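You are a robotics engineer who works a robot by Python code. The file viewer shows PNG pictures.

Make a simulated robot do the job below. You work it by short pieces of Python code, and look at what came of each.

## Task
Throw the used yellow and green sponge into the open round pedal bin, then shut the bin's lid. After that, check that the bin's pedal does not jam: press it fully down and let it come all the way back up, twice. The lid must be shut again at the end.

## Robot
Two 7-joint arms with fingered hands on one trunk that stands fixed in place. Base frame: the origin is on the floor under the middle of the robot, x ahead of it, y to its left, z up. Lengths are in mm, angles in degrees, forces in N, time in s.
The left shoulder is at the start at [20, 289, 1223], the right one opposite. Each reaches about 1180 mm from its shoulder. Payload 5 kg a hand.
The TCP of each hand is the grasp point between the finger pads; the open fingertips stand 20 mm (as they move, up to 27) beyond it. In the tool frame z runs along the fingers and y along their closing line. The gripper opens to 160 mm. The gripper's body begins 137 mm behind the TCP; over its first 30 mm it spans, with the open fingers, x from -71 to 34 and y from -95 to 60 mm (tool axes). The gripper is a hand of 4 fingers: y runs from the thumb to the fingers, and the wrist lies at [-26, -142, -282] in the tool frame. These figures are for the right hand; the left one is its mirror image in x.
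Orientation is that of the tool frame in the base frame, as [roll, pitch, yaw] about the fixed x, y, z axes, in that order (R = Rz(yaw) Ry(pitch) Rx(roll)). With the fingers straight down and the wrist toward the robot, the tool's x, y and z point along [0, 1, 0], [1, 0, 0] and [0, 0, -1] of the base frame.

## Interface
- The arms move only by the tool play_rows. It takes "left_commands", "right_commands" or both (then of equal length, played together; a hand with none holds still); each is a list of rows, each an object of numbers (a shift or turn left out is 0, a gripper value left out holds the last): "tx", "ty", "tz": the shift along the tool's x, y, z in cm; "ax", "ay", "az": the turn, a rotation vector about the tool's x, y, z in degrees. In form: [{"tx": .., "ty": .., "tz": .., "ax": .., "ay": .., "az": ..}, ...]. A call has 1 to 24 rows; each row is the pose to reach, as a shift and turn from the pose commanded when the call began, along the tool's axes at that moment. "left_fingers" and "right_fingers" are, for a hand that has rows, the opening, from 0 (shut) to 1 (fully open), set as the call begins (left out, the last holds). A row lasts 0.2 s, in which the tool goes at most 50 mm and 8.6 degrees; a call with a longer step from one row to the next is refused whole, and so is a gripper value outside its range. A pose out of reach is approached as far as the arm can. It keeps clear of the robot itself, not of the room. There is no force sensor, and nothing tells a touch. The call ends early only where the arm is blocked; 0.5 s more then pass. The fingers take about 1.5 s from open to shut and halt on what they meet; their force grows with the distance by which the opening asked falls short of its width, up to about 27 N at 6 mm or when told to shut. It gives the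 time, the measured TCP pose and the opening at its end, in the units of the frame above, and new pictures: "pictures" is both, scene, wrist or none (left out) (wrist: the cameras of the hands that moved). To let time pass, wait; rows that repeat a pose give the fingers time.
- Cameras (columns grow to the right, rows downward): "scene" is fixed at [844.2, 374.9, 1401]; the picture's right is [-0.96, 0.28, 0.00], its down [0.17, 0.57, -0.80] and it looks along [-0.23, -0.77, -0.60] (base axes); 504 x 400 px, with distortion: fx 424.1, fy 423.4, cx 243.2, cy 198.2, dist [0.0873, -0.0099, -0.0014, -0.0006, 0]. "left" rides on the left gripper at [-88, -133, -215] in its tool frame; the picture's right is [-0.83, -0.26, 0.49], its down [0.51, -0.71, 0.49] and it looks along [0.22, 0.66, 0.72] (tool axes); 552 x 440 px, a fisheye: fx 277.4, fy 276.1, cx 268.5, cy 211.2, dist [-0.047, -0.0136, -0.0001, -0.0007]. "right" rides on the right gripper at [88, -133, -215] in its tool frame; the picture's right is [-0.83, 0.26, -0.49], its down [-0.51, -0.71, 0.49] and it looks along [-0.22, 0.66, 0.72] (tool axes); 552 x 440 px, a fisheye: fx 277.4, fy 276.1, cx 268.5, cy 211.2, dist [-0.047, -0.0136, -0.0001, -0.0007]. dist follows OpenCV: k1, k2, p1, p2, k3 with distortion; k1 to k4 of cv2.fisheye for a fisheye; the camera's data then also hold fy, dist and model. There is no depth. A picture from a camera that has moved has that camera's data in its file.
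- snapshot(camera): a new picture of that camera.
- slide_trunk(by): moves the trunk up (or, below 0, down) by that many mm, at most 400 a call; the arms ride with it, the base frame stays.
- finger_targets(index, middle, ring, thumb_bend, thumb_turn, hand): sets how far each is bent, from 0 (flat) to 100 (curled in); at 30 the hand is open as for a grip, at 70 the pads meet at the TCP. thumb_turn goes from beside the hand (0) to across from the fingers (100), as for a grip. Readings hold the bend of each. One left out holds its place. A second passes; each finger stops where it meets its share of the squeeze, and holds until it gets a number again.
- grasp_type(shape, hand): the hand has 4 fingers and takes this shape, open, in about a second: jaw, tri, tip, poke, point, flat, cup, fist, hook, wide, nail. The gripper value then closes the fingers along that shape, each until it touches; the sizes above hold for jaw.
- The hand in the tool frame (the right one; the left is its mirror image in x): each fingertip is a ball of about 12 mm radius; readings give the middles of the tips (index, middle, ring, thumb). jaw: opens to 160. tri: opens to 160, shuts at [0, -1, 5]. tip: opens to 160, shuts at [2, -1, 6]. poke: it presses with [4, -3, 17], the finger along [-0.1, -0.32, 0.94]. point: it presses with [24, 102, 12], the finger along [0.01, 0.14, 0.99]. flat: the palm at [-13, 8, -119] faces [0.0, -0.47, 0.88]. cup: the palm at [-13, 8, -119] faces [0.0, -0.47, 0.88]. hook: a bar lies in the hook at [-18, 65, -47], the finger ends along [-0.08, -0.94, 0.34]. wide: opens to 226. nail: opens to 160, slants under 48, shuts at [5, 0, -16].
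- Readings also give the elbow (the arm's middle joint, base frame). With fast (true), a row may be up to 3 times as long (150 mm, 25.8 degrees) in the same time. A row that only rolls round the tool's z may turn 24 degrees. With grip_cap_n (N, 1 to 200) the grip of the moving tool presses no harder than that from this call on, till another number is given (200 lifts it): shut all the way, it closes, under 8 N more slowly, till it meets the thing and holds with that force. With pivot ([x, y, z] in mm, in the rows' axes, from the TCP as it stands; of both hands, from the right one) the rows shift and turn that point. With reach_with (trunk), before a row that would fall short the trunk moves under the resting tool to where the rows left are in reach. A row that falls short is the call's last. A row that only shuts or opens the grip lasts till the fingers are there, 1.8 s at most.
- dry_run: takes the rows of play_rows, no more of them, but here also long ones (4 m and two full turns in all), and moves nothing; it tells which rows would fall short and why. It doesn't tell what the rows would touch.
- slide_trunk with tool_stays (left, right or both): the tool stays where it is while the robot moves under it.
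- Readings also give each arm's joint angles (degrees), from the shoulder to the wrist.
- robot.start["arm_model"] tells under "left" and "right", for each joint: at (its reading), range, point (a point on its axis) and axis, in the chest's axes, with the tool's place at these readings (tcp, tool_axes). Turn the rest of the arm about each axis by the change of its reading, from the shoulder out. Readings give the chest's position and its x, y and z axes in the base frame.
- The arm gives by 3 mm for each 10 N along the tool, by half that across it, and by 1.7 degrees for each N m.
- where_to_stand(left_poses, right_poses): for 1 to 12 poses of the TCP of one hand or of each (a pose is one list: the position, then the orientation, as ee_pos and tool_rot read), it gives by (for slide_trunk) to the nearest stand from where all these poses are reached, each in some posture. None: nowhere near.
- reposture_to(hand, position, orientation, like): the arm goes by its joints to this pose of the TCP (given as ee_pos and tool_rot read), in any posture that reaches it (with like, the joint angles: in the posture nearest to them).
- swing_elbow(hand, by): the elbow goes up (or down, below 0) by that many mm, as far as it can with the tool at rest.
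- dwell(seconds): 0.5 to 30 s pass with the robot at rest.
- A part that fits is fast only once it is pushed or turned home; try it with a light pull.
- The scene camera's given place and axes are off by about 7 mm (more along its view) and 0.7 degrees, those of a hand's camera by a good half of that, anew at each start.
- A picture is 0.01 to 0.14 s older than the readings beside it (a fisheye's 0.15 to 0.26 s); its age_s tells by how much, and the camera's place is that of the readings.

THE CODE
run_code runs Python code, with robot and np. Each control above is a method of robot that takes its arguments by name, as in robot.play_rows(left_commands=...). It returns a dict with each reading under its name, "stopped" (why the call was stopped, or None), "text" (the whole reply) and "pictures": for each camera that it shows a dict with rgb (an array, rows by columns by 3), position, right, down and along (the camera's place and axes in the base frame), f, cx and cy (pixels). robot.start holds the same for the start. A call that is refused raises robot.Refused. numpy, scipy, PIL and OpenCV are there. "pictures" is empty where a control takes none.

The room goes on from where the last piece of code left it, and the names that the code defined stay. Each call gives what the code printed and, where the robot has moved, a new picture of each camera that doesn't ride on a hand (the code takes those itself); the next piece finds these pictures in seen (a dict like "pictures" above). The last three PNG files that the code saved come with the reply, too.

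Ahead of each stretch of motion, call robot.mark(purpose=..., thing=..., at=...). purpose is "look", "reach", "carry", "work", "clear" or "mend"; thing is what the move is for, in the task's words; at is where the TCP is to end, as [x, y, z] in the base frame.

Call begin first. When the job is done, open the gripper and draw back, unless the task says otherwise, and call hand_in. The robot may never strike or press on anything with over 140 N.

Request:
begin()

```text
The code runs in /workdir/runs/start0.
time: 0.0
left_ee_pos: [764.3, -57.3, 1017.7]
left_tool_rot: [-179.8, 0.0, 90.0]
left_opening: 159.7
left_shape: jaw
left_bend: [30.0, 30.0, 30.0, 30.0, 97.0]
left_fingertips: [[-10.5, 91.2, 4.8], [19.6, 91.6, 6.2], [47.7, 92.9, -0.4], [-0.6, -92.8, 3.7]]
left_joint angles: [125.6, 3.2, 51.1, 85.9, 91.2, 50.9, -97.1]
left_elbow: [398.8, 287.5, 1467.5]
right_ee_pos: [439.1, -621.2, 1039.5]
right_tool_rot: [180.0, -0.1, 90.1]
right_opening: 159.6
right_shape: jaw
right_bend: [30.0, 30.0, 30.0, 30.0, 97.0]
right_fingertips: [[11.4, 90.9, 4.6], [-18.2, 92.6, 5.2], [-47.8, 93.2, 0.1], [-0.6, -92.9, 3.5]]
right_joint angles: [155.3, 5.0, -59.0, 125.6, -97.2, 47.9, 60.0]
right_elbow: [222.5, -359.0, 1618.8]
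trunk travel left (down, up): [-225.0, 465.0]
chest position: [9.0, -4.2, 1221.8]
chest axes: [[1.0, -0.0002, -0.0069], [0.0002, 1.0, 0.003], [0.0069, -0.003, 1.0]]
at 0 s; pictures: scene
```

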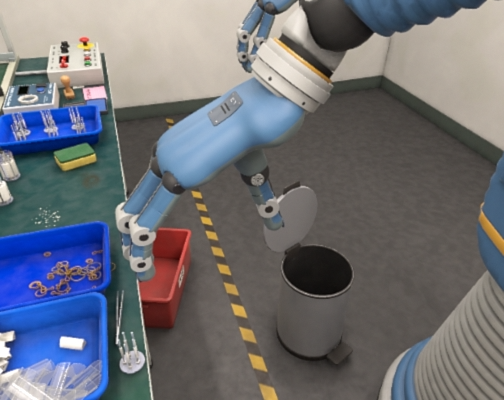

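```python
import cv2, json
from PIL import Image
print(robot.start.keys())
print(json.dumps(robot.start['arm_model'], default=str))
P={}
for c in ['scene','left','right']:
    r=robot.snapshot(camera=c)
    p=r['pictures'][c]; P[c]=p
    print(c,{k:v for k,v in p.items() if k!='rgb'})
    Image.fromarray(p['rgb']).resize((p['rgb'].shape[1]*2,p['rgb'].shape[0]*2),Image.LANCZOS).save(f'{c}0.png')
```

```text
dict_keys(['stopped', 'text', 'time', 'left_ee_pos', 'left_tool_rot', 'left_opening', 'left_shape', 'left_bend', 'left_fingertips', 'left_joint angles', 'left_elbow', 'right_ee_pos', 'right_tool_rot', 'right_opening', 'right_shape', 'right_bend', 'right_fingertips', 'right_joint angles', 'right_elbow', 'trunk travel left (down, up)', 'chest position', 'chest axes', 'pictures', 'arm_model'])
{"left": {"at": [125.63, 3.17, 51.06, 85.85, 91.2, 50.86, -97.06], "range": [[-66.0, 170.0], [-23.0, 147.0], [-147.0, 147.0], [2.0, 144.0], [-164.0, 164.0], [-115.0, 115.0], [-172.0, 172.0]], "point": [[11.6, 212.0, 0.4], [11.6, 292.8, 0.1], [119.9, 300.5, 78.9], [386.7, 291.4, 246.0], [474.6, 193.3, 209.8], [604.3, -23.3, 87.1], [637.9, -23.5, 43.6]], "axis": [[0.0, -1.0, 0.003], [-0.5881, 0.0025, 0.8088], [-0.8075, -0.0571, -0.587], [0.4293, 0.6256, -0.6514], [-0.4618, 0.7719, 0.437], [0.785, 0.1263, 0.6065], [-0.6118, 0.004, 0.791]], "slides": [false, false, false, false, false, false, false], "tcp": [750.3, -51.2, -192.9], "tool_axes": [[-0.0002, 1.0, -0.0052], [0.9999, 0.0003, 0.0126], [0.0126, -0.0052, -0.9999]]}, "right": {"at": [155.3, 4.98, -59.01, 125.62, -97.25, 47.87, 60.01], "range": [[-66.0, 170.0], [-23.0, 147.0], [-147.0, 147.0], [2.0, 144.0], [-164.0, 164.0], [-115.0, 115.0], [-172.0, 172.0]], "point": [[11.6, -204.5, 1.6], [11.6, -285.3, 1.9], [66.6, -296.6, 123.7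], [210.2, -352.5, 398.4], [246.1, -457.5, 318.8], [279.1, -638.8, 107.1], [312.8, -639.0, 63.6]], "axis": [[0.0, -1.0, 0.003], [0.9114, -0.0013, -0.4116], [0.41, -0.0841, 0.9082], [0.7997, 0.5119, -0.3137], [0.1177, -0.646, -0.7542], [0.685, -0.4971, 0.5327], [0.6122, -0.0038, -0.7907]], "slides": [false, false, false, false, false, false, false], "tcp": [425.2, -613.8, -173.1], "tool_axes": [[-0.0002, 1.0, -0.0049], [0.9999, 0.0003, 0.013], [0.013, -0.0049, -0.9999]]}}
scene {'position': array([ 844.2,  374.9, 1401. ]), 'right': array([-0.9597,  0.2811,  0.    ]), 'down': array([ 0.168 ,  0.5736, -0.8018]), 'along': array([-0.2254, -0.7694, -0.5976]), 'f': 424.1, 'cx': 243.2, 'cy': 198.2, 'fy': 423.4, 'dist': array([ 0.0873, -0.0099, -0.0014, -0.0006,  0.    ]), 'model': 'radial', 'age_s': 0.042}
left {'position': array([ 631.5, -145.2, 1234.7]), 'right': array([-0.2587, -0.835 , -0.4858]), 'down': array([-0.7099,  0.5053, -0.4905]), 'along': array([ 0.655 ,  0.218 , -0.7235]), 'f': 277.4, 'cx': 268.5, 'cy': 211.2, 'fy': 276.1, 'dist': array([-0.047 , -0.0136, -0.0001, -0.0007]), 'model': 'fisheye', 'age_s': 0.221}
right {'position': array([ 307.2, -532.4, 1253.5]), 'right': array([ 0.2592, -0.8355,  0.4846]), 'down': array([-0.7098, -0.5051, -0.491 ]), 'along': array([ 0.655 , -0.2166, -0.724 ]), 'f': 277.4, 'cx': 268.5, 'cy': 211.2, 'fy': 276.1, 'dist': array([-0.047 , -0.0136, -0.0001, -0.0007]), 'model': 'fisheye', 'age_s': 0.179}
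at 0 s; pictures: scene0.png, left0.png, right0.png
```

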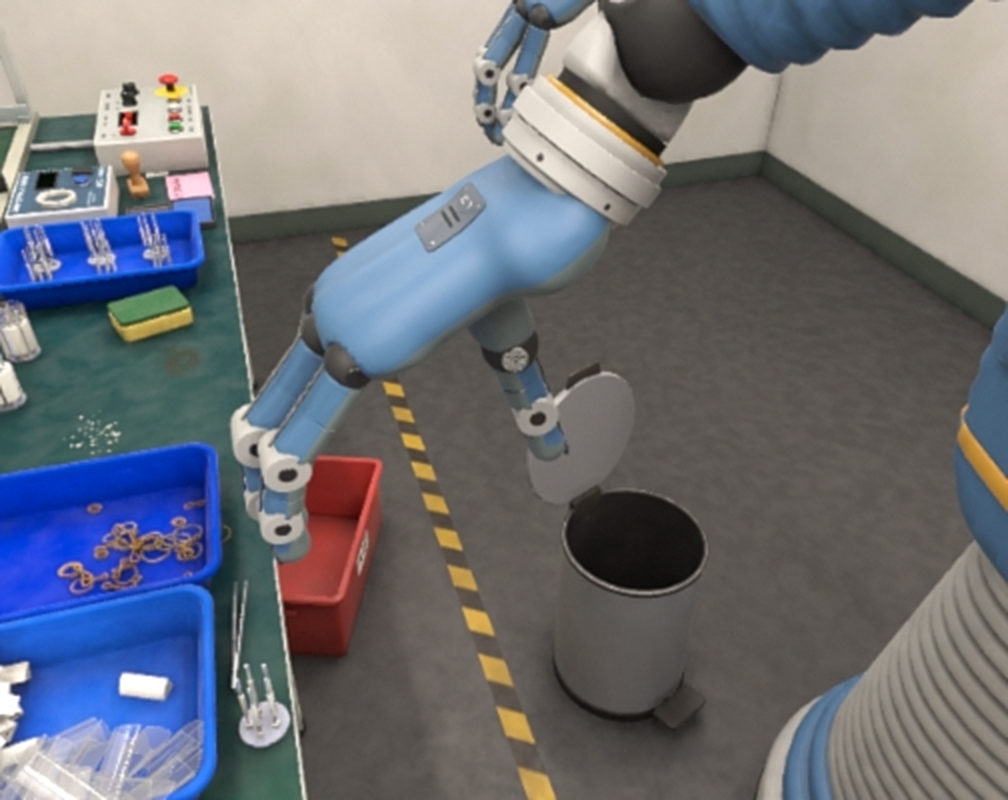

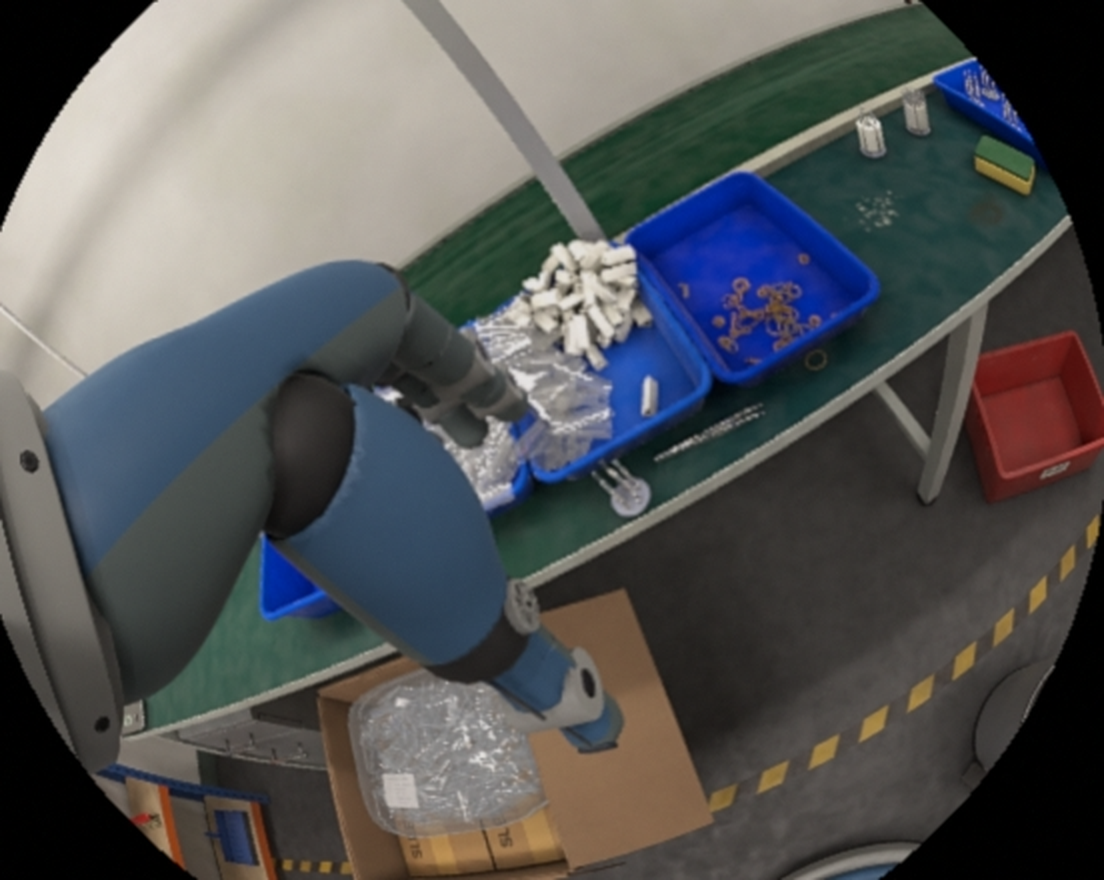

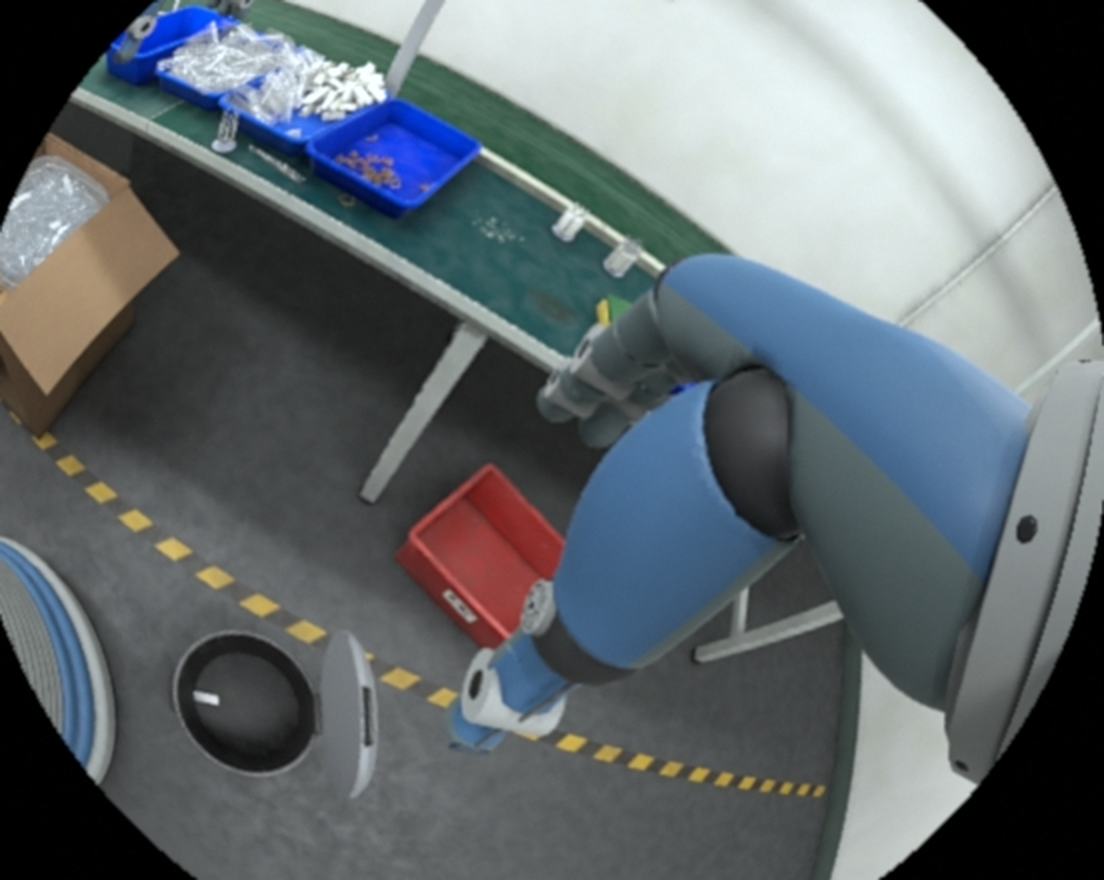

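```python
from scipy.spatial.transform import Rotation as Rot
def K(p): return np.array([[p['f'],0,p['cx']],[0,p['fy'],p['cy']],[0,0,1.]])
def Rc(p): return np.array([p['right'],p['down'],p['along']],float).T
def ray(p,u,v):
    pt=np.array([[[u,v]]],float)
    if p['model']=='fisheye':
        x=(u-p['cx'])/p['f'];y=(v-p['cy'])/p['fy'];td=np.hypot(x,y);k=p['dist'];t=td
        for i in range(30):
            t=t-(t*(1+k[0]*t**2+k[1]*t**4+k[2]*t**6+k[3]*t**8)-td)/(1+3*k[0]*t**2+5*k[1]*t**4+7*k[2]*t**6+9*k[3]*t**8)
        d=np.array([np.sin(t)*x/td,np.sin(t)*y/td,np.cos(t)])
    else:
        n=cv2.undistortPoints(pt,K(p),np.array(p['dist']))[0,0]; d=np.array([n[0],n[1],1.])
    d=Rc(p)@d; return np.array(p['position'],float), d/np.linalg.norm(d)
def proj(p,X):
    X=np.atleast_2d(np.array(X,float)); c=(X-p['position'])@Rc(p)
    if p['model']=='fisheye':
        r=np.hypot(c[:,0],c[:,1]);t=np.arctan2(r,c[:,2]);k=p['dist'];td=t*(1+k[0]*t**2+k[1]*t**4+k[2]*t**6+k[3]*t**8)
        return np.c_[p['cx']+p['f']*td*c[:,0]/r,p['cy']+p['fy']*td*c[:,1]/r]
    return cv2.projectPoints(c,np.zeros(3),np.zeros(3),K(p),np.array(p['dist']))[0][:,0]
def onz(p,u,v,z):
    o,d=ray(p,u,v); return o+d*(z-o[2])/d[2]
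def tri(*obs):
    A=np.zeros((3,3));b=np.zeros(3);rs=[]
    for p,u,v in obs:
        o,d=ray(p,u,v);M=np.eye(3)-np.outer(d,d);A+=M;b+=M@o;rs.append((o,M))
    X=np.linalg.solve(A,b); return X.round(1),[round(np.linalg.norm(M@(X-o)),1) for o,M in rs]
def crop(p,u0,v0,u1,v1,name,s=8,gamma=1.0,pts=None,grid=10):
    im=p['rgb'][v0:v1,u0:u1]
    im=(255*(im/255.)**gamma).astype(np.uint8)
    im=cv2.resize(im,None,fx=s,fy=s,interpolation=cv2.INTER_CUBIC)
    for u in range((u0//grid+1)*grid,u1,grid):
        x=int((u-u0+.5)*s); cv2.line(im,(x,0),(x,8),(255,255,0),1); cv2.putText(im,str(u),(x-12,20),0,.38,(255,255,0),1)
    for v in range((v0//grid+1)*grid,v1,grid):
        y=int((v-v0+.5)*s); cv2.line(im,(0,y),(8,y),(255,255,0),1); cv2.putText(im,str(v),(10,y+4),0,.38,(255,255,0),1)
    if pts is not None:
        for q in proj(p,pts):
            cv2.circle(im,(int((q[0]-u0+.5)*s),int((q[1]-v0+.5)*s)),2,(255,0,0),-1)
    Image.fromarray(im).save(name)
np.set_printoptions(precision=1,suppress=True)
crop(P['scene'],250,170,370,375,'a.png',s=6,gamma=.7)
crop(P['right'],70,300,205,410,'b.png',s=8,gamma=.7)
crop(P['scene'],30,115,130,200,'c.png',s=10)
```

```text
at 0 s; pictures: a.png, b.png, c.png
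```

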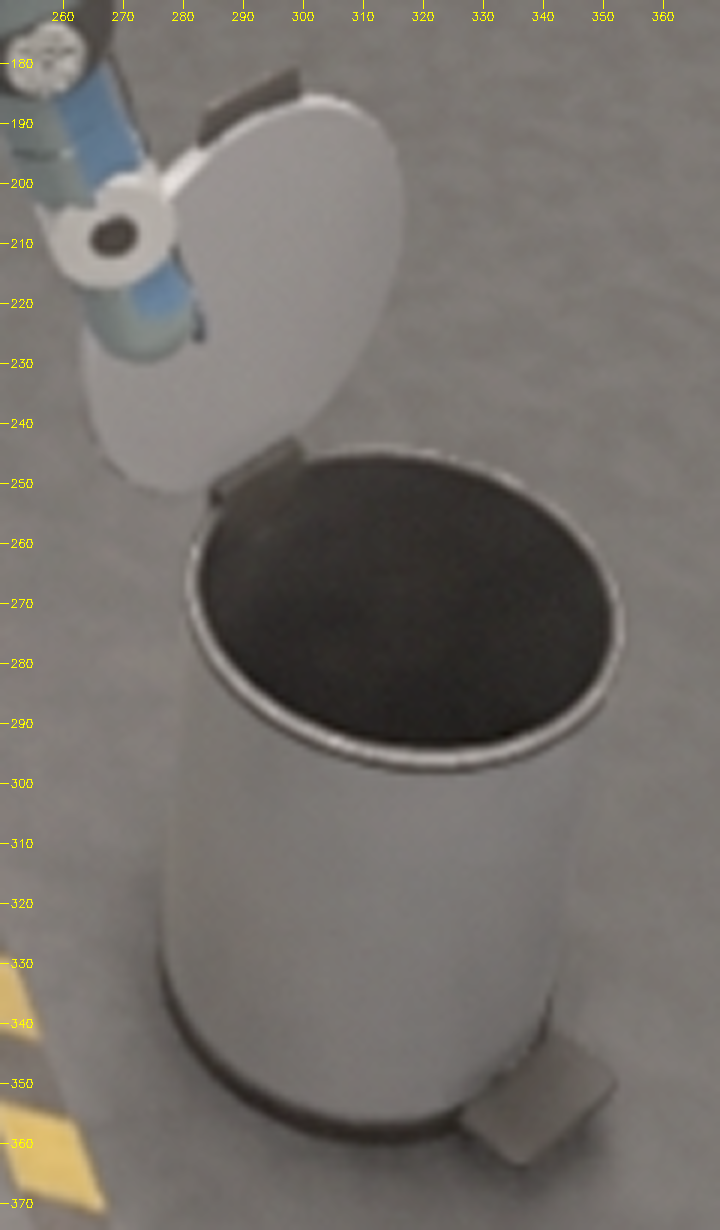

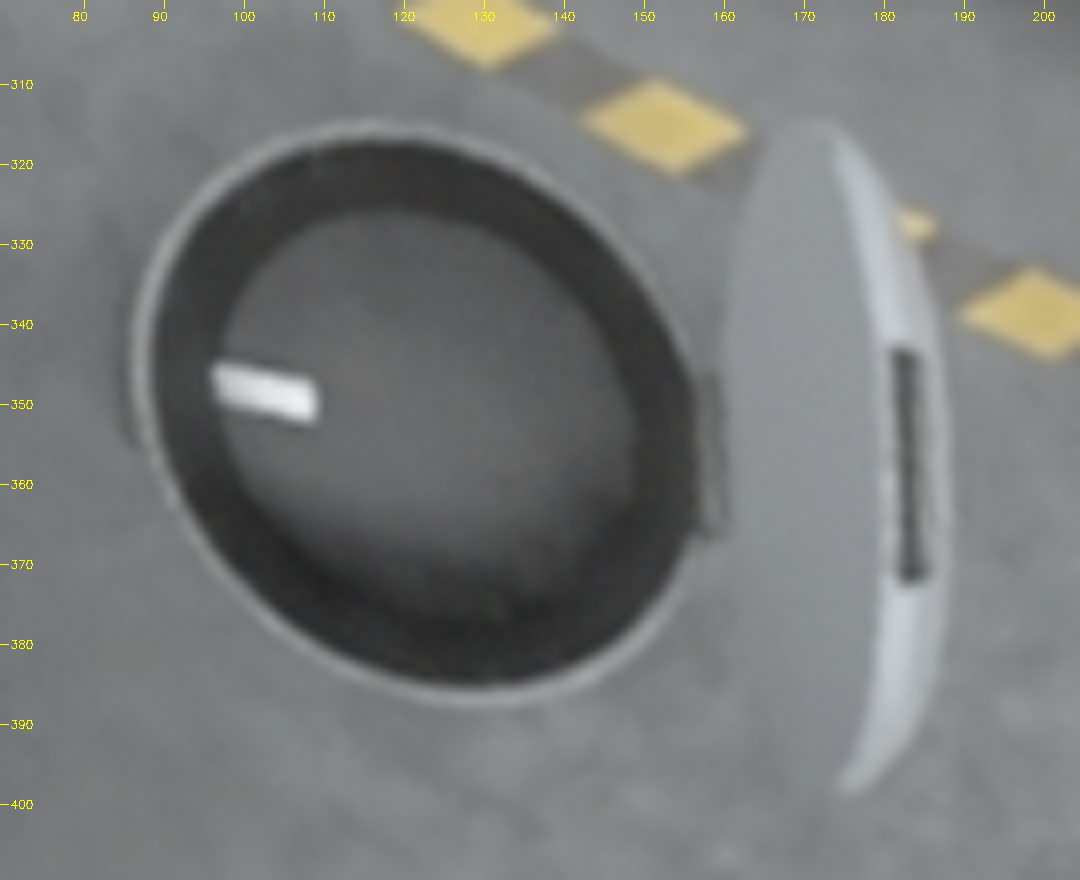

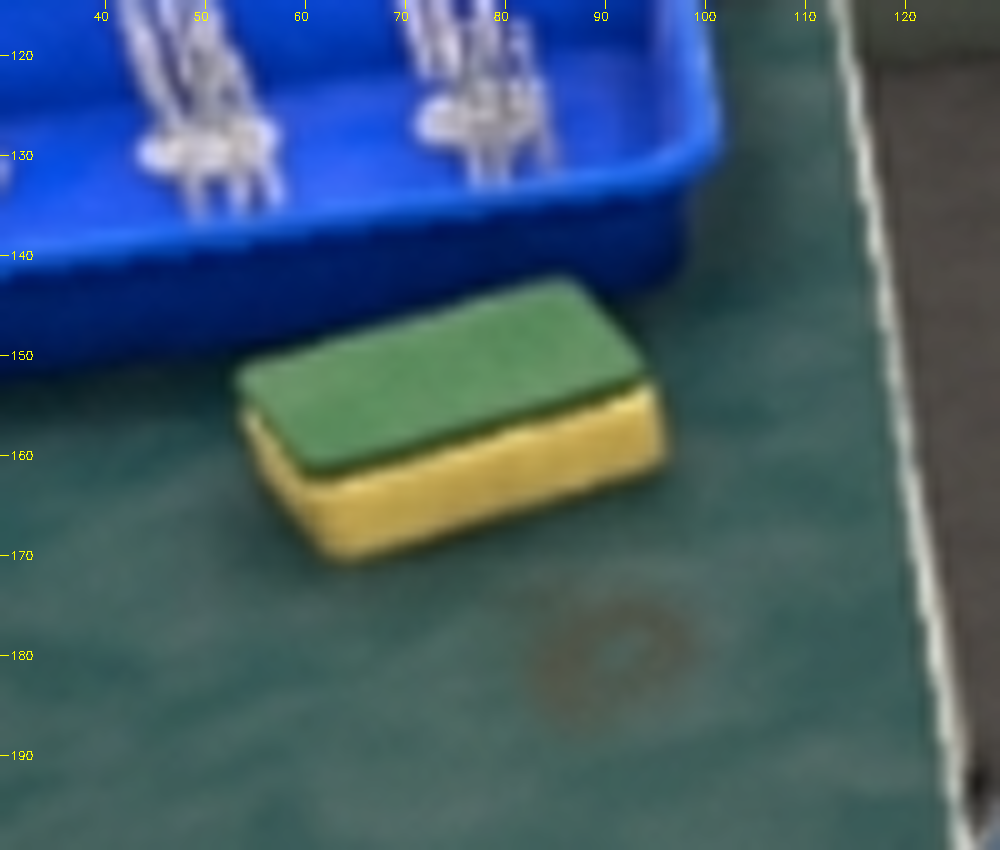

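```python
crop(P['left'],460,20,540,120,'a.png',s=10)
crop(P['right'],250,110,360,210,'b.png',s=9)
crop(P['left'],465,310,545,410,'c.png',s=9,gamma=.6)
```

```text
at 0 s; pictures: a.png, b.png, c.png
```

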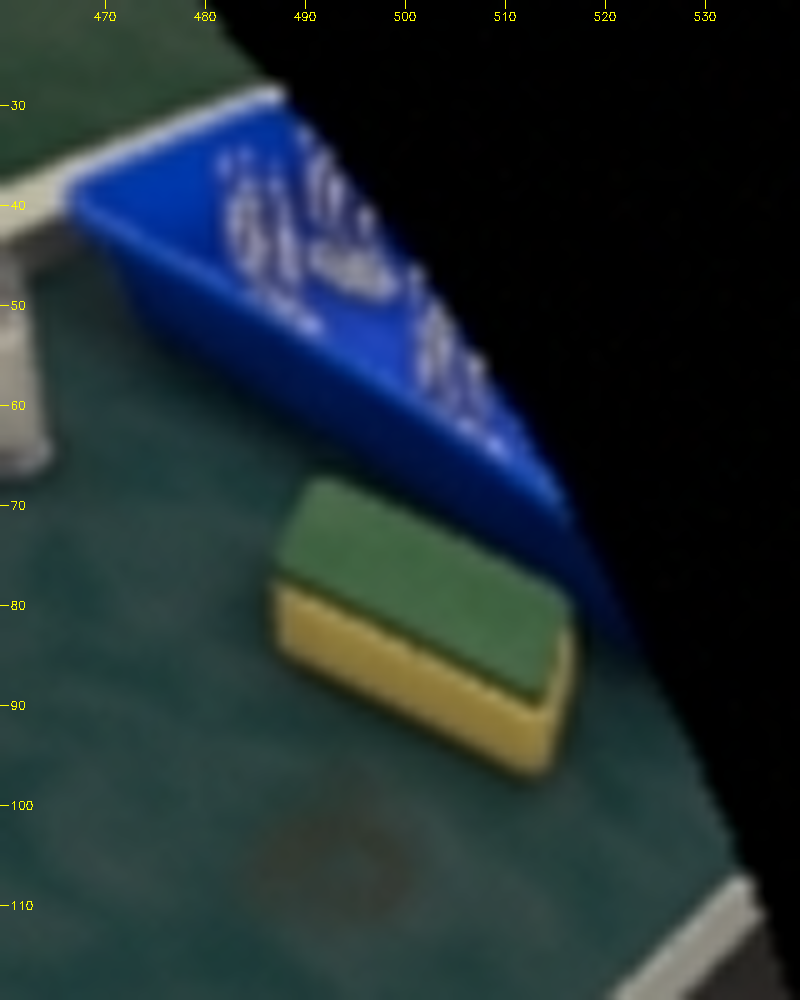

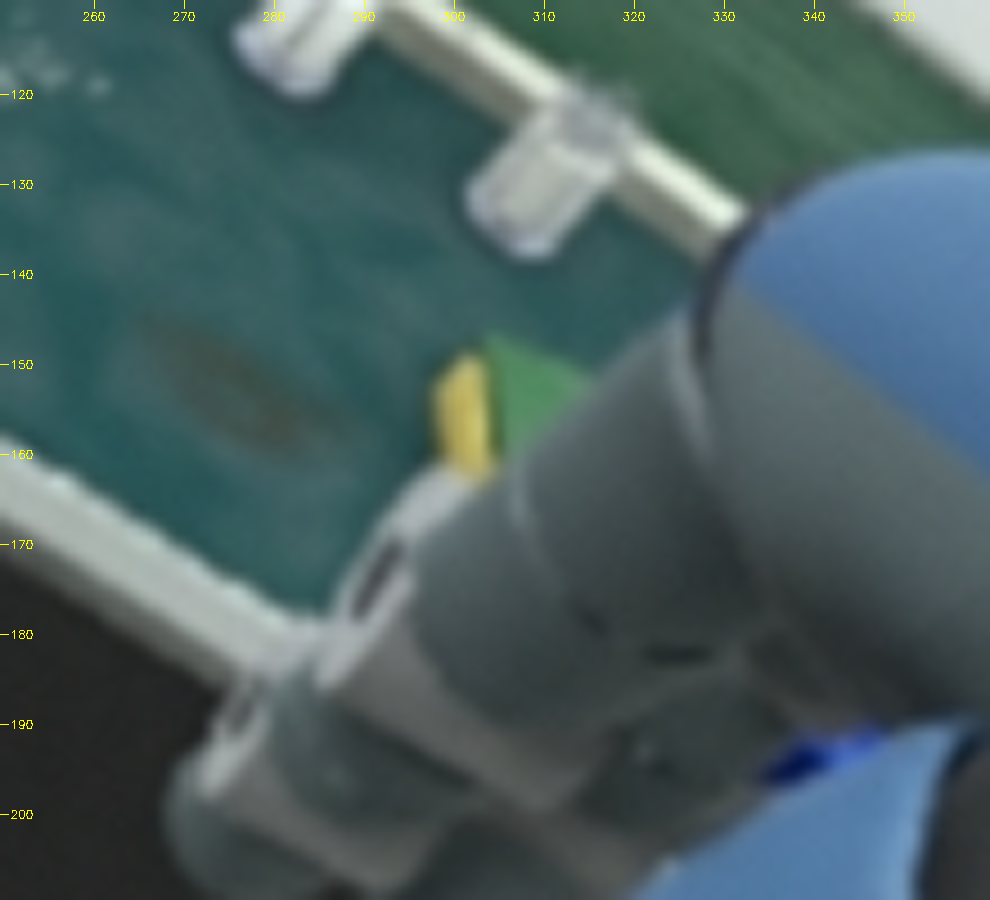

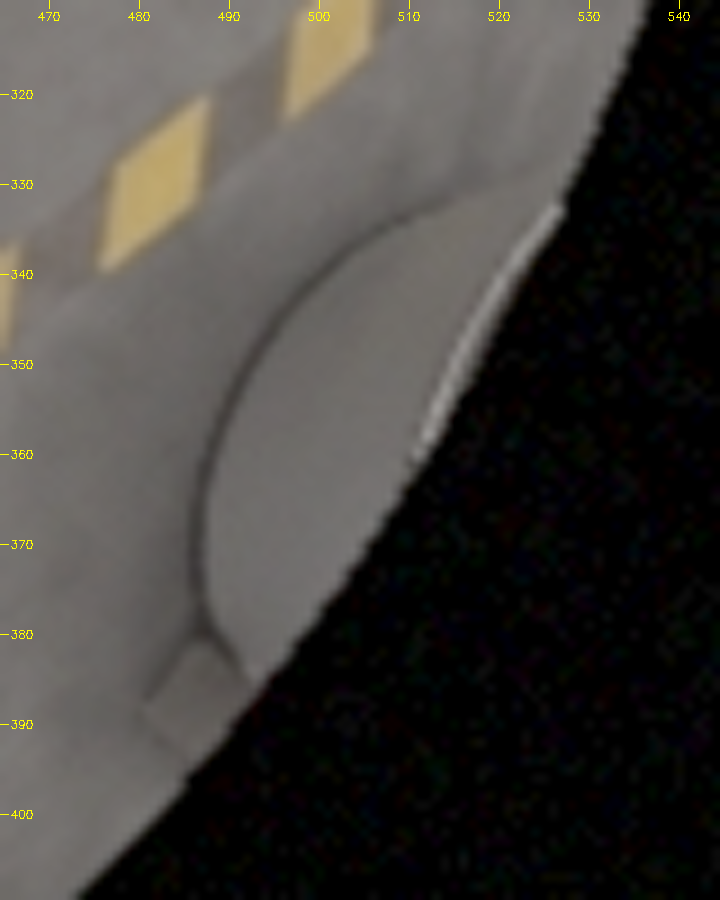

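```python
S,L,R=P['scene'],P['left'],P['right']
# sponge top corners
print('far +y', tri((S,60.5,161.5),(L,486.5,76.5)), tri((S,60.5,161.5),(L,486.5,76.5),(R,303.7,146.5)), tri((S,60.5,161.5),(R,303.7,146.5)))
print('near +y', tri((S,95,151.3),(L,513.5,89)))
print('near -y', tri((S,86.5,141.5),(L,517,79)))
print('far -y', tri((S,52.3,151.5),(L,491.5,66.5)))
print('bottom far +y', tri((S,63.5,171.2),(L,487.3,84.7)), tri((S,63.5,171.2),(L,487.3,84.7),(R,297.6,153)))
print('bottom near +y', tri((S,96.5,160.7),(L,514,97.5)))
print('stain', tri((S,90.5,180),(L,493,106),(R,275.5,153.5)))
print('hinge', tri((S,284.7,251.5),(R,158,346.5)), tri((S,299.5,243.3),(R,158.3,366.5)))
print('tab', tri((S,283,189.5),(R,183,343)), tri((S,299,181),(R,184,372)))
from scipy.optimize import least_squares
rimS=[(281.5,266),(283.5,276),(290,285),(300,292),(312,295.5),(324,296),(338,293),(348,286),(352.7,275),(350.5,265),(343,255.5),(330,248),(315,245),(304,245.7)]
rimR=[(87,345),(89.5,332),(96,322.5),(105,317),(116,315.3),(128,317.5),(140,324),(150,334),(152,375),(143,383.5),(130,386.8),(116,384.3),(103,377),(92,363)]
def res(x):
    out=[]
    for p,pts in ((S,rimS),(R,rimR)):
        for u,v in pts:
            X=onz(p,u,v,x[2]); out.append(np.hypot(X[0]-x[0],X[1]-x[1])-x[3])
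    return out
s=least_squares(res,[300,-500,300,110]);print(s.x,np.round(s.fun,1))
for z in (0,20,40):
    print(z,[onz(S,u,v,z) for u,v in [(326,355),(336.3,363.5),(352.3,350),(342,342)]])
    print(z,[onz(L,u,v,z) for u,v in [(487,380),(480.3,388.5)]])
print(tri((S,326,355),(L,487,380)),tri((S,336.3,363.5),(L,480.3,388.5)))
bs=[(276.5,332),(281,345),(291,354),(302,358.5),(313,360),(324,358.7),(340.5,340)]
print([onz(S,u,v,0) for u,v in bs])
```

```text
far +y (array([1040.3, -719.6,  788.4]), [np.float64(5.3), np.float64(5.3)]) (array([1035.5, -707.1,  795.3]), [np.float64(4.9), np.float64(7.0), np.float64(2.4)]) (array([1036.9, -705.1,  792. ]), [np.float64(1.1), np.float64(1.1)])
near +y (array([ 952.4, -754.1,  787.8]), [np.float64(6.0), np.float64(6.0)])
near -y (array([ 975.1, -825.1,  784.9]), [np.float64(6.3), np.float64(6.3)])
far -y (array([1065.9, -791.5,  785. ]), [np.float64(7.1), np.float64(7.1)])
bottom far +y (array([1041.6, -724.2,  755.3]), [np.float64(6.1), np.float64(6.1)]) (array([1034.7, -707.3,  764.3]), [np.float64(5.1), np.float64(9.3), np.float64(4.7)])
bottom near +y (array([ 956.1, -767.6,  749.2]), [np.float64(6.0), np.float64(6.0)])
stain (array([ 966.2, -641.4,  764.4]), [np.float64(4.1), np.float64(7.7), np.float64(4.2)])
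hinge (array([ 396.1, -617.9,  362. ]), [np.float64(5.9), np.float64(5.9)]) (array([ 332.2, -641.8,  363.9]), [np.float64(4.5), np.float64(4.5)])
tab (array([ 407.8, -644.3,  612.9]), [np.float64(5.6), np.float64(5.6)]) (array([ 341.7, -670.8,  615.8]), [np.float64(6.2), np.float64(6.2)])
[ 319.8 -520.6  351.8  118.4] [ 3.7  3.7  3.9  3.6 -0.  -3.5 -5.  -5.6 -4.6 -3.5 -1.6 -0.1  0.4  1.1
  3.7  3.   2.6  1.3 -1.  -3.3 -5.  -5.  -2.8  0.9  2.5  3.1  4.5  3.3]
0 [array([ 295.4, -420.1,    0. ]), array([ 274.7, -379.4,    0. ]), array([ 193.2, -412.7,    0. ]), array([ 214. , -453.3,    0. ])]
0 [array([ 301.4, -412.5,    0. ]), array([ 283.8, -370.9,    0. ])]
20 [array([ 303.2, -408.7,   20. ]), array([ 282.8, -368.6,   20. ]), array([ 202.5, -401.5,   20. ]), array([ 223. , -441.4,   20. ])]
20 [array([ 306.7, -408.2,   20. ]), array([ 289.4, -367.2,   20. ])]
40 [array([ 311.1, -397.4,   40. ]), array([ 290.9, -357.9,   40. ]), array([ 211.8, -390.2,   40. ]), array([ 232. , -429.6,   40. ])]
40 [array([ 312.1, -403.8,   40. ]), array([ 295.1, -363.5,   40. ])]
(array([ 306.3, -406.9,   23.8]), [np.float64(1.5), np.float64(1.5)]) (array([ 288.9, -364.9,   28.1]), [np.float64(2.8), np.float64(2.8)])
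[array([ 435.8, -561.6,    0. ]), array([ 439.1, -503.7,    0. ]), array([ 416.9, -458.6,    0. ]), array([ 385.2, -430.9,    0. ]), array([ 349.3, -414.5,   -0. ]), array([ 308.8, -408.5,    0. ]), array([ 215.4, -462.6,    0. ])]
at 0 s; pictures: none, as the robot has not moved
```

```python
def stripes(p):
    im=p['rgb'].astype(float); y=(im[...,0]+im[...,1])/2-im[...,2]
    m=((y>28)&(im[...,0]>im[...,1])&(im[...,1]>0.7*im[...,0])).astype(np.uint8)
    n,lab,st,ce=cv2.connectedComponentsWithStats(m)
    out=[]
    for i in range(1,n):
        if 12<st[i,4]<500:
            mm=cv2.dilate((lab==i).astype(np.uint8),np.ones((3,3)))>0
            w=np.clip(y-8,0,None)*mm; vv,uu=np.mgrid[:w.shape[0],:w.shape[1]]
            u,v=(w*uu).sum()/w.sum(),(w*vv).sum()/w.sum()
            X=onz(p,u,v,0)
            if 450<X[0]<650: out.append((X[1],X[0],u,v,st[i,4]))
    return sorted(out)
ST={k:stripes(P[k]) for k in P}
for k in ST:
    print(k); print(np.array(ST[k]))
```

```text
scene
[[-2487.6   565.3   169.3   120.5    40. ]
 [-1537.5   556.5   196.4   194.3    87. ]
 [-1417.8   554.6   201.1   206.8    90. ]
 [-1298.7   554.1   206.    220.4   105. ]
 [-1180.6   553.2   211.3   235.    114. ]
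 [-1059.5   551.3   217.3   251.3   124. ]
 [ -940.7   550.4   223.7   268.9   141. ]
 [ -821.    549.4   230.8   288.5   158. ]
 [ -701.7   548.2   238.6   310.2   191. ]
 [ -582.9   547.6   247.2   334.4   212. ]
 [ -462.3   545.6   257.3   362.1   252. ]
 [ -346.6   544.8   268.1   392.3   240. ]]
left
[[-956.7  547.5  545.9  265.4   83. ]
 [-835.9  546.9  533.4  280.9   94. ]
 [-714.8  547.3  518.6  296.9  118. ]
 [-593.8  547.8  501.4  313.2  121. ]
 [-472.   547.2  481.8  330.   136. ]
 [-348.8  546.2  459.7  346.6  142. ]
 [-230.2  547.2  436.4  361.5  152. ]
 [-109.9  547.7  411.6  375.5  154. ]
 [  10.4  547.9  386.   388.1  142. ]
 [1433.2  549.5  162.2  433.1   42. ]
 [1551.3  547.4  152.3  432.7   28. ]
 [1669.   547.1  143.3  432.    30. ]
 [1895.9  579.3  127.2  427.   129. ]]
right
[[-2474.7   554.4   408.8   395.1    25. ]
 [-2360.1   553.8   401.3   394.5    34. ]
 [-2240.9   553.    392.7   393.6    35. ]
 [-2121.4   553.1   383.3   392.4    41. ]
 [-2003.5   552.9   373.    391.     49. ]
 [-1883.5   552.4   361.6   389.2    55. ]
 [-1765.4   552.    349.1   386.9    65. ]
 [-1644.9   551.    335.1   384.1    69. ]
 [-1526.2   550.9   320.    380.6    83. ]
 [-1406.1   549.9   303.3   376.3    92. ]
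 [-1287.4   550.5   285.3   371.    107. ]
 [-1169.4   532.5   265.1   367.9    17. ]
 [ -919.7   548.4   220.9   348.1    95. ]
 [ -809.1   548.8   199.7   338.8   137. ]
 [ -570.7   548.7   152.8   315.3   145. ]
 [ -450.    547.6   129.4   302.1   143. ]
 [ -327.9   546.2   106.8   288.2   138. ]
 [ -210.    546.7    86.5   274.1   133. ]
 [  -88.8   546.4    67.2   259.7   122. ]
 [   31.8   546.     50.    245.7   111. ]
 [  152.4   544.7    34.6   232.3    91. ]
 [  266.2   544.8    22.1   220.     63. ]]
at 0 s; pictures: none, as the robot has not moved
```

```python
crop(P['scene'],0,190,200,400,'a.png',s=5)
crop(P['left'],280,70,552,270,'b.png',s=4,grid=20)
crop(P['right'],90,30,300,340,'c.png',s=4,grid=20)
```

```text
at 0 s; pictures: a.png, b.png, c.png
```

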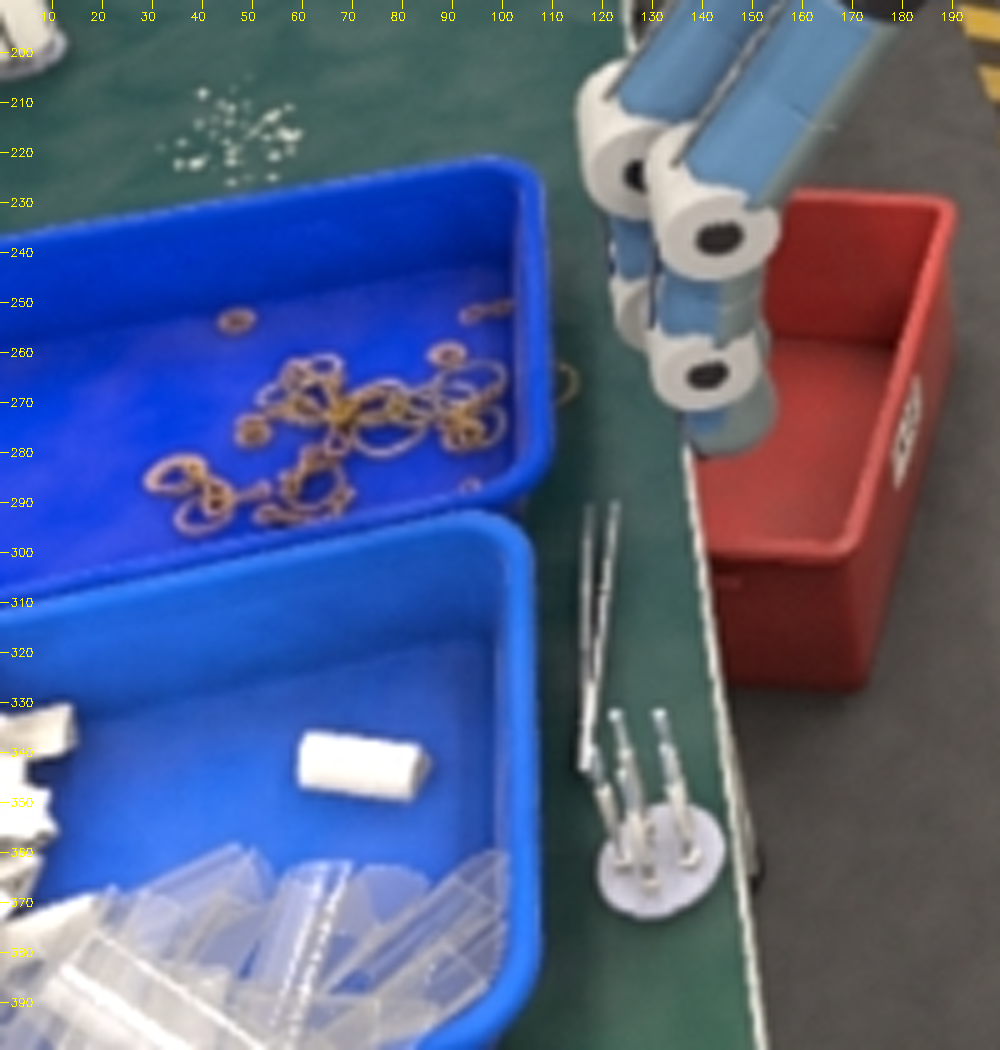

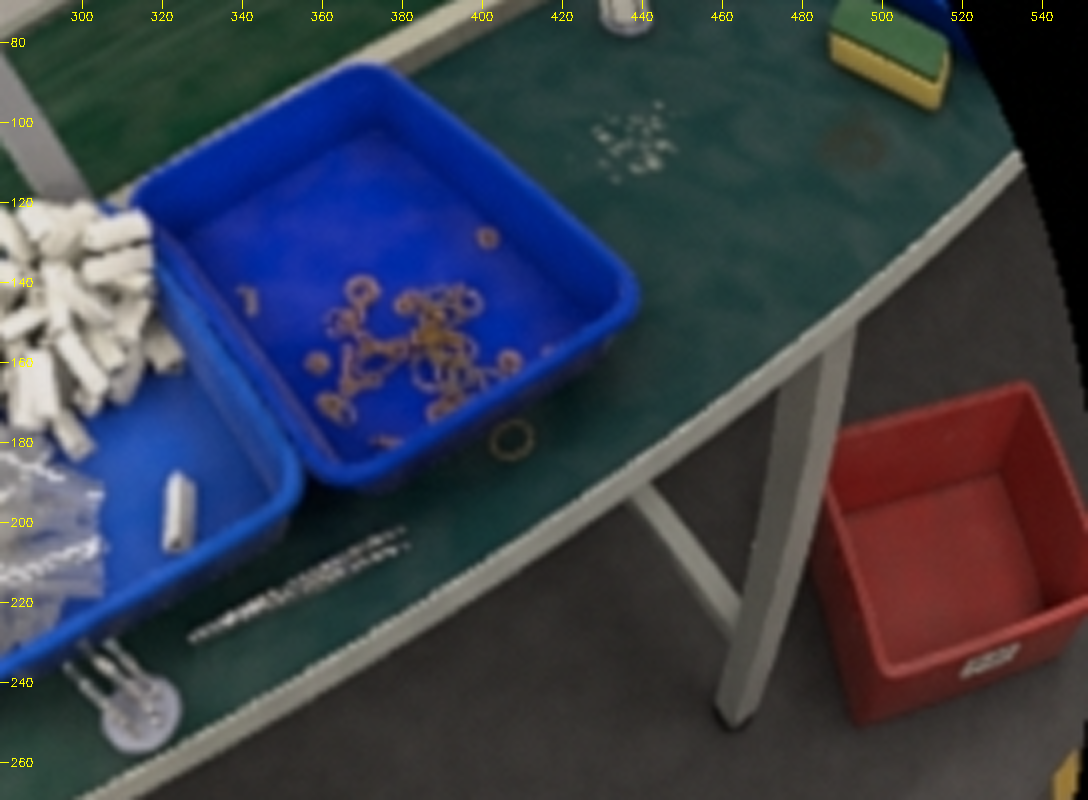

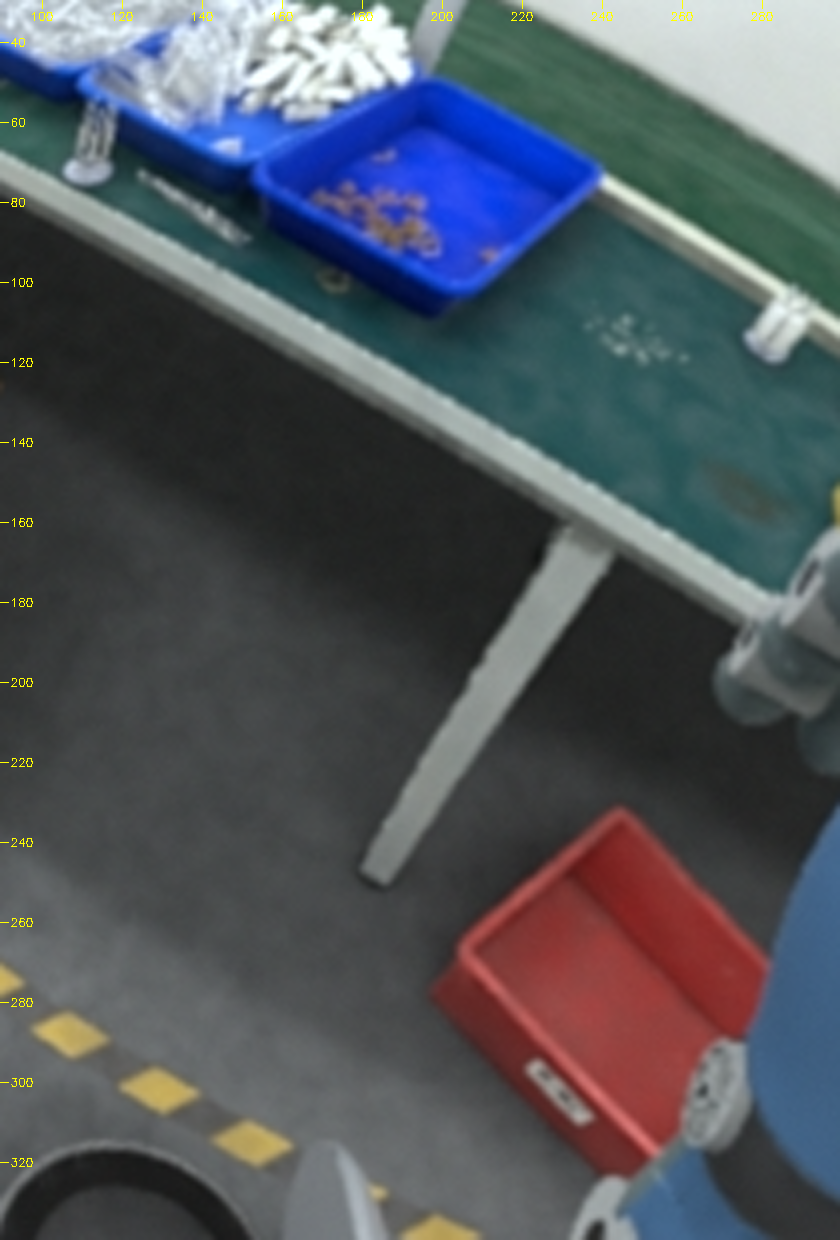

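```python
def adj(p,d):
    q=dict(p); M=Rc(p); U,_,Vt=np.linalg.svd(M); M=U@Vt
    q['position']=np.array(p['position'],float)+M@d[:3]
    M2=M@Rot.from_rotvec(np.radians(d[3:6])).as_matrix()
    q['right'],q['down'],q['along']=M2.T; return q
LM={'ring':dict(scene=(110.7,266),left=(407.5,179),right=(173,99)),
 'sring':dict(scene=(47,253.6),left=(401.3,128.6),right=(212,93)),
 'stain':dict(scene=(90.5,180),left=(493,106),right=(275.5,153.5)),
 'disc':dict(scene=(131.8,361.3),left=(314.6,247.5),right=(111.3,72)),
 'label':dict(scene=(181,275.6),left=(527,234.5),right=(229.3,302.5)),
 'tw':dict(scene=(116.6,343.5),left=(327,229.2),right=(124,72.3)),
 'crumb':dict(scene=(40.2,208.2),left=(444.3,95.5),right=(261,119)),
 'sp1':dict(scene=(60.5,161.5),left=(486.5,76.5),right=(303.7,146.5)),
 'sp2':dict(scene=(95,151.3),left=(513.5,89)),
 'sp3':dict(scene=(86.5,141.5),left=(517,79)),
 'sp4':dict(scene=(52.3,151.5),left=(491.5,66.5)),
 'h1':dict(scene=(284.7,251.5),right=(158,346.5)),'h2':dict(scene=(299.5,243.3),right=(158.3,366.5)),
 't1':dict(scene=(283,189.5),right=(183,343)),'t2':dict(scene=(299,181),right=(184,372)),
 'p1':dict(scene=(326,355),left=(487,380)),'p2':dict(scene=(336.3,363.5),left=(480.3,388.5))}
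del LM['crumb']
names=list(LM); cams=['scene','left','right']
X0=np.array([tri(*[(P[c],*uv) for c,uv in LM[n].items()])[0] for n in names])
SO=[]
for c in cams:
    for y,x,u,v,a in ST[c]:
        if 538<x<562 and -1800<y<200 and a>50 and not(c=='scene' and v>385) and not(c=='right' and u>215 and u<225) and not (c=='left' and u>540):
            SO.append((c,round((y+460)/120),u,v))
def res(x):
    C={c:adj(P[c],x[6*i:6*i+6]) for i,c in enumerate(cams)}; out=[]
    for i,c in enumerate(cams):
        s=(4,4,6,.45,.45,.45) if c=='scene' else (2.5,2.5,3.5,.27,.27,.27)
        out+=list(x[6*i:6*i+6]/s)
    t=x[18:22]; b=x[22:26]; X=x[26:].reshape(-1,3)
    for c,i,u,v in SO: out+=list((proj(C[c],[t[0]+t[1]*i,t[2]+t[3]*i,0.5])[0]-(u,v))/.3)
    for n,Xn in zip(names,X):
        for c,uv in LM[n].items(): out+=list((proj(C[c],Xn)[0]-uv)/.6)
    for c,pts in (('scene',rimS),('right',rimR)):
        for u,v in pts:
            Y=onz(C[c],u,v,b[2]); out.append((np.hypot(Y[0]-b[0],Y[1]-b[1])-b[3])/2)
    return np.array(out)
s=least_squares(res,np.r_[np.zeros(18),547,0,-460,120,320,-520,352,118,X0.ravel()],loss='soft_l1')
x=s.x; np.set_printoptions(precision=2)
print(x[:18].reshape(3,6),x[18:22],x[22:26],np.sqrt((s.fun**2).mean()))
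np.set_printoptions(precision=1)
D={c:x[6*i:6*i+6].copy() for i,c in enumerate(cams)}
for n,Xn in zip(names,x[26:].reshape(-1,3)): print(n,Xn)
S,L,R=[adj(P[c],D[c]) for c in cams]
zt=760
print('edge',[onz(S,u,v,zt) for u,v in [(113,115),(125,200),(137,280),(152,398)]])
print('tray rim',tri((S,30,141),(L,487,51)),[onz(S,u,v,zt+55) for u,v in [(30,141),(60,137),(95,132)]],[onz(L,u,v,zt+55) for u,v in [(467,40),(490,53),(515,70)]])
print('tray foot',[onz(S,u,v,zt) for u,v in [(30,153),(50,150),(96,143)]])
print('sponge bottom',tri((S,63.5,171.2),(L,487.3,84.7),(R,297.6,153)),tri((S,96.5,160.7),(L,514,97.5)))
for z in (20,30,40): print(z,[onz(S,u,v,z) for u,v in [(326,355),(336.3,363.5),(352.3,350),(342,342)]])
print('bin foot',[np.hypot(*(onz(S,u,v,0)[:2]-x[22:24])).round() for u,v in bs])
# robot column silhouettes
for p,pts in ((S,[(381,398),(388,370),(402,353),(430,338),(460,305),(487,272)]),(R,[(5,269),(35,295),(52,330),(57,360),(50,388)])):
    for u,v in pts:
        o,d=ray(p,u,v); t=-(o[:2]@d[:2])/(d[:2]@d[:2]); Y=o+t*d; Z=onz(p,u,v,0)
        print((u,v),'nearest',Y,np.hypot(*Y[:2]).round(),'floor r',np.hypot(*Z[:2]).round(), 'z100', np.hypot(*onz(p,u,v,100)[:2]).round())
```

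```text
[[  1.84  -0.43 -10.23  -0.05   0.11   0.68]
 [  1.31   2.26   0.3   -0.02  -0.49   0.35]
 [  1.68  -1.52   1.9   -0.18   0.27  -0.05]] [ 549.53   -0.11 -457.35  120.02] [ 318.53 -523.    342.65  119.5 ] 0.4400908959893947
ring [ 931.5 -297.8  766.7]
sring [1055.2 -372.1  770.4]
stain [ 965.9 -643.4  763.3]
disc [907.4 -63.  767. ]
label [ 748.7 -860.4  101.1]
tw [ 928.4 -101.6  771.2]
sp1 [1034.5 -709.2  795. ]
sp2 [ 945.3 -735.8  797.2]
sp3 [ 967.3 -805.3  794.4]
sp4 [1058.1 -776.   793. ]
h1 [ 395.  -621.8  354.4]
h2 [ 330.2 -645.8  355.3]
t1 [ 405.8 -646.3  610.6]
t2 [ 339.  -672.7  612.7]
p1 [ 313.  -391.5   34.9]
p2 [ 294.1 -351.3   35.5]
edge [array([  886.2, -1038.6,   760. ]), array([ 886.3, -530.7,  760. ]), array([ 883.5, -248. ,  760. ]), array([883.1,   4.6, 760. ])]
tray rim (array([1117.8, -843.6,  800.2]), [np.float64(0.7), np.float64(0.7)]) [array([1110.7, -812.1,  815. ]), array([1033.6, -813.8,  815. ]), array([ 939.1, -817.4,  815. ])] [array([1192.3, -821.8,  815. ]), array([1088.1, -819.5,  815. ]), array([ 980.6, -816.5,  815. ])]
tray foot [array([1129.5, -846.6,  760. ]), array([1076.1, -848.8,  760. ]), array([ 947. , -854.3,  760. ])]
sponge bottom (array([1034.4, -709.7,  763.5]), [np.float64(0.4), np.float64(0.4), np.float64(0.7)]) (array([ 948.9, -748.3,  759.7]), [np.float64(0.2), np.float64(0.2)])
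20 [array([ 307.1, -399.9,   20. ]), array([ 287. , -359.5,   20. ]), array([ 206.6, -391.3,   20. ]), array([ 226.6, -431.7,   20. ])]
30 [array([ 310.9, -394.3,   30. ]), array([ 291. , -354.1,   30. ]), array([ 211.2, -385.7,   30. ]), array([ 231.1, -425.8,   30. ])]
40 [array([ 314.8, -388.6,   40. ]), array([ 295.1, -348.8,   40. ]), array([ 215.8, -380.2,   40. ]), array([ 235.5, -419.9,   40. ])]
bin foot [np.float64(124.0), np.float64(126.0), np.float64(124.0), np.float64(122.0), np.float64(122.0), np.float64(123.0), np.float64(122.0)]
(381, 398) nearest [ 197.6 -214.1    6.1] 291.0 floor r 291.0 z100 297.0
(388, 370) nearest [ 202.6 -216.9  166.5] 297.0 floor r 319.0 z100 300.0
(402, 353) nearest [ 183.2 -205.8  263.9] 276.0 floor r 343.0 z100 303.0
(430, 338) nearest [ 138.3 -175.   361.5] 223.0 floor r 383.0 z100 317.0
(460, 305) nearest [ 111.9 -153.   520. ] 190.0 floor r 565.0 z100 470.0
(487, 272) nearest [  95.8 -137.8  651.5] 168.0 floor r 804.0 z100 686.0
(5, 269) nearest [287.4  11.9 305.7] 288.0 floor r 337.0 z100 311.0
(35, 295) nearest [ 297.3    7.  -115.9] 297.0 floor r 301.0 z100 309.0
(52, 330) nearest [ 147.4   41.7 -856.1] 153.0 floor r 287.0 z100 311.0
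(57, 360) nearest [ -70.   -55.7 -992.4] 90.0 floor r 284.0 z100 310.0
(50, 388) nearest [-149.9 -220.  -274.3] 266.0 floor r 284.0 z100 299.0
at 0 s; pictures: none, as the robot has not moved
```

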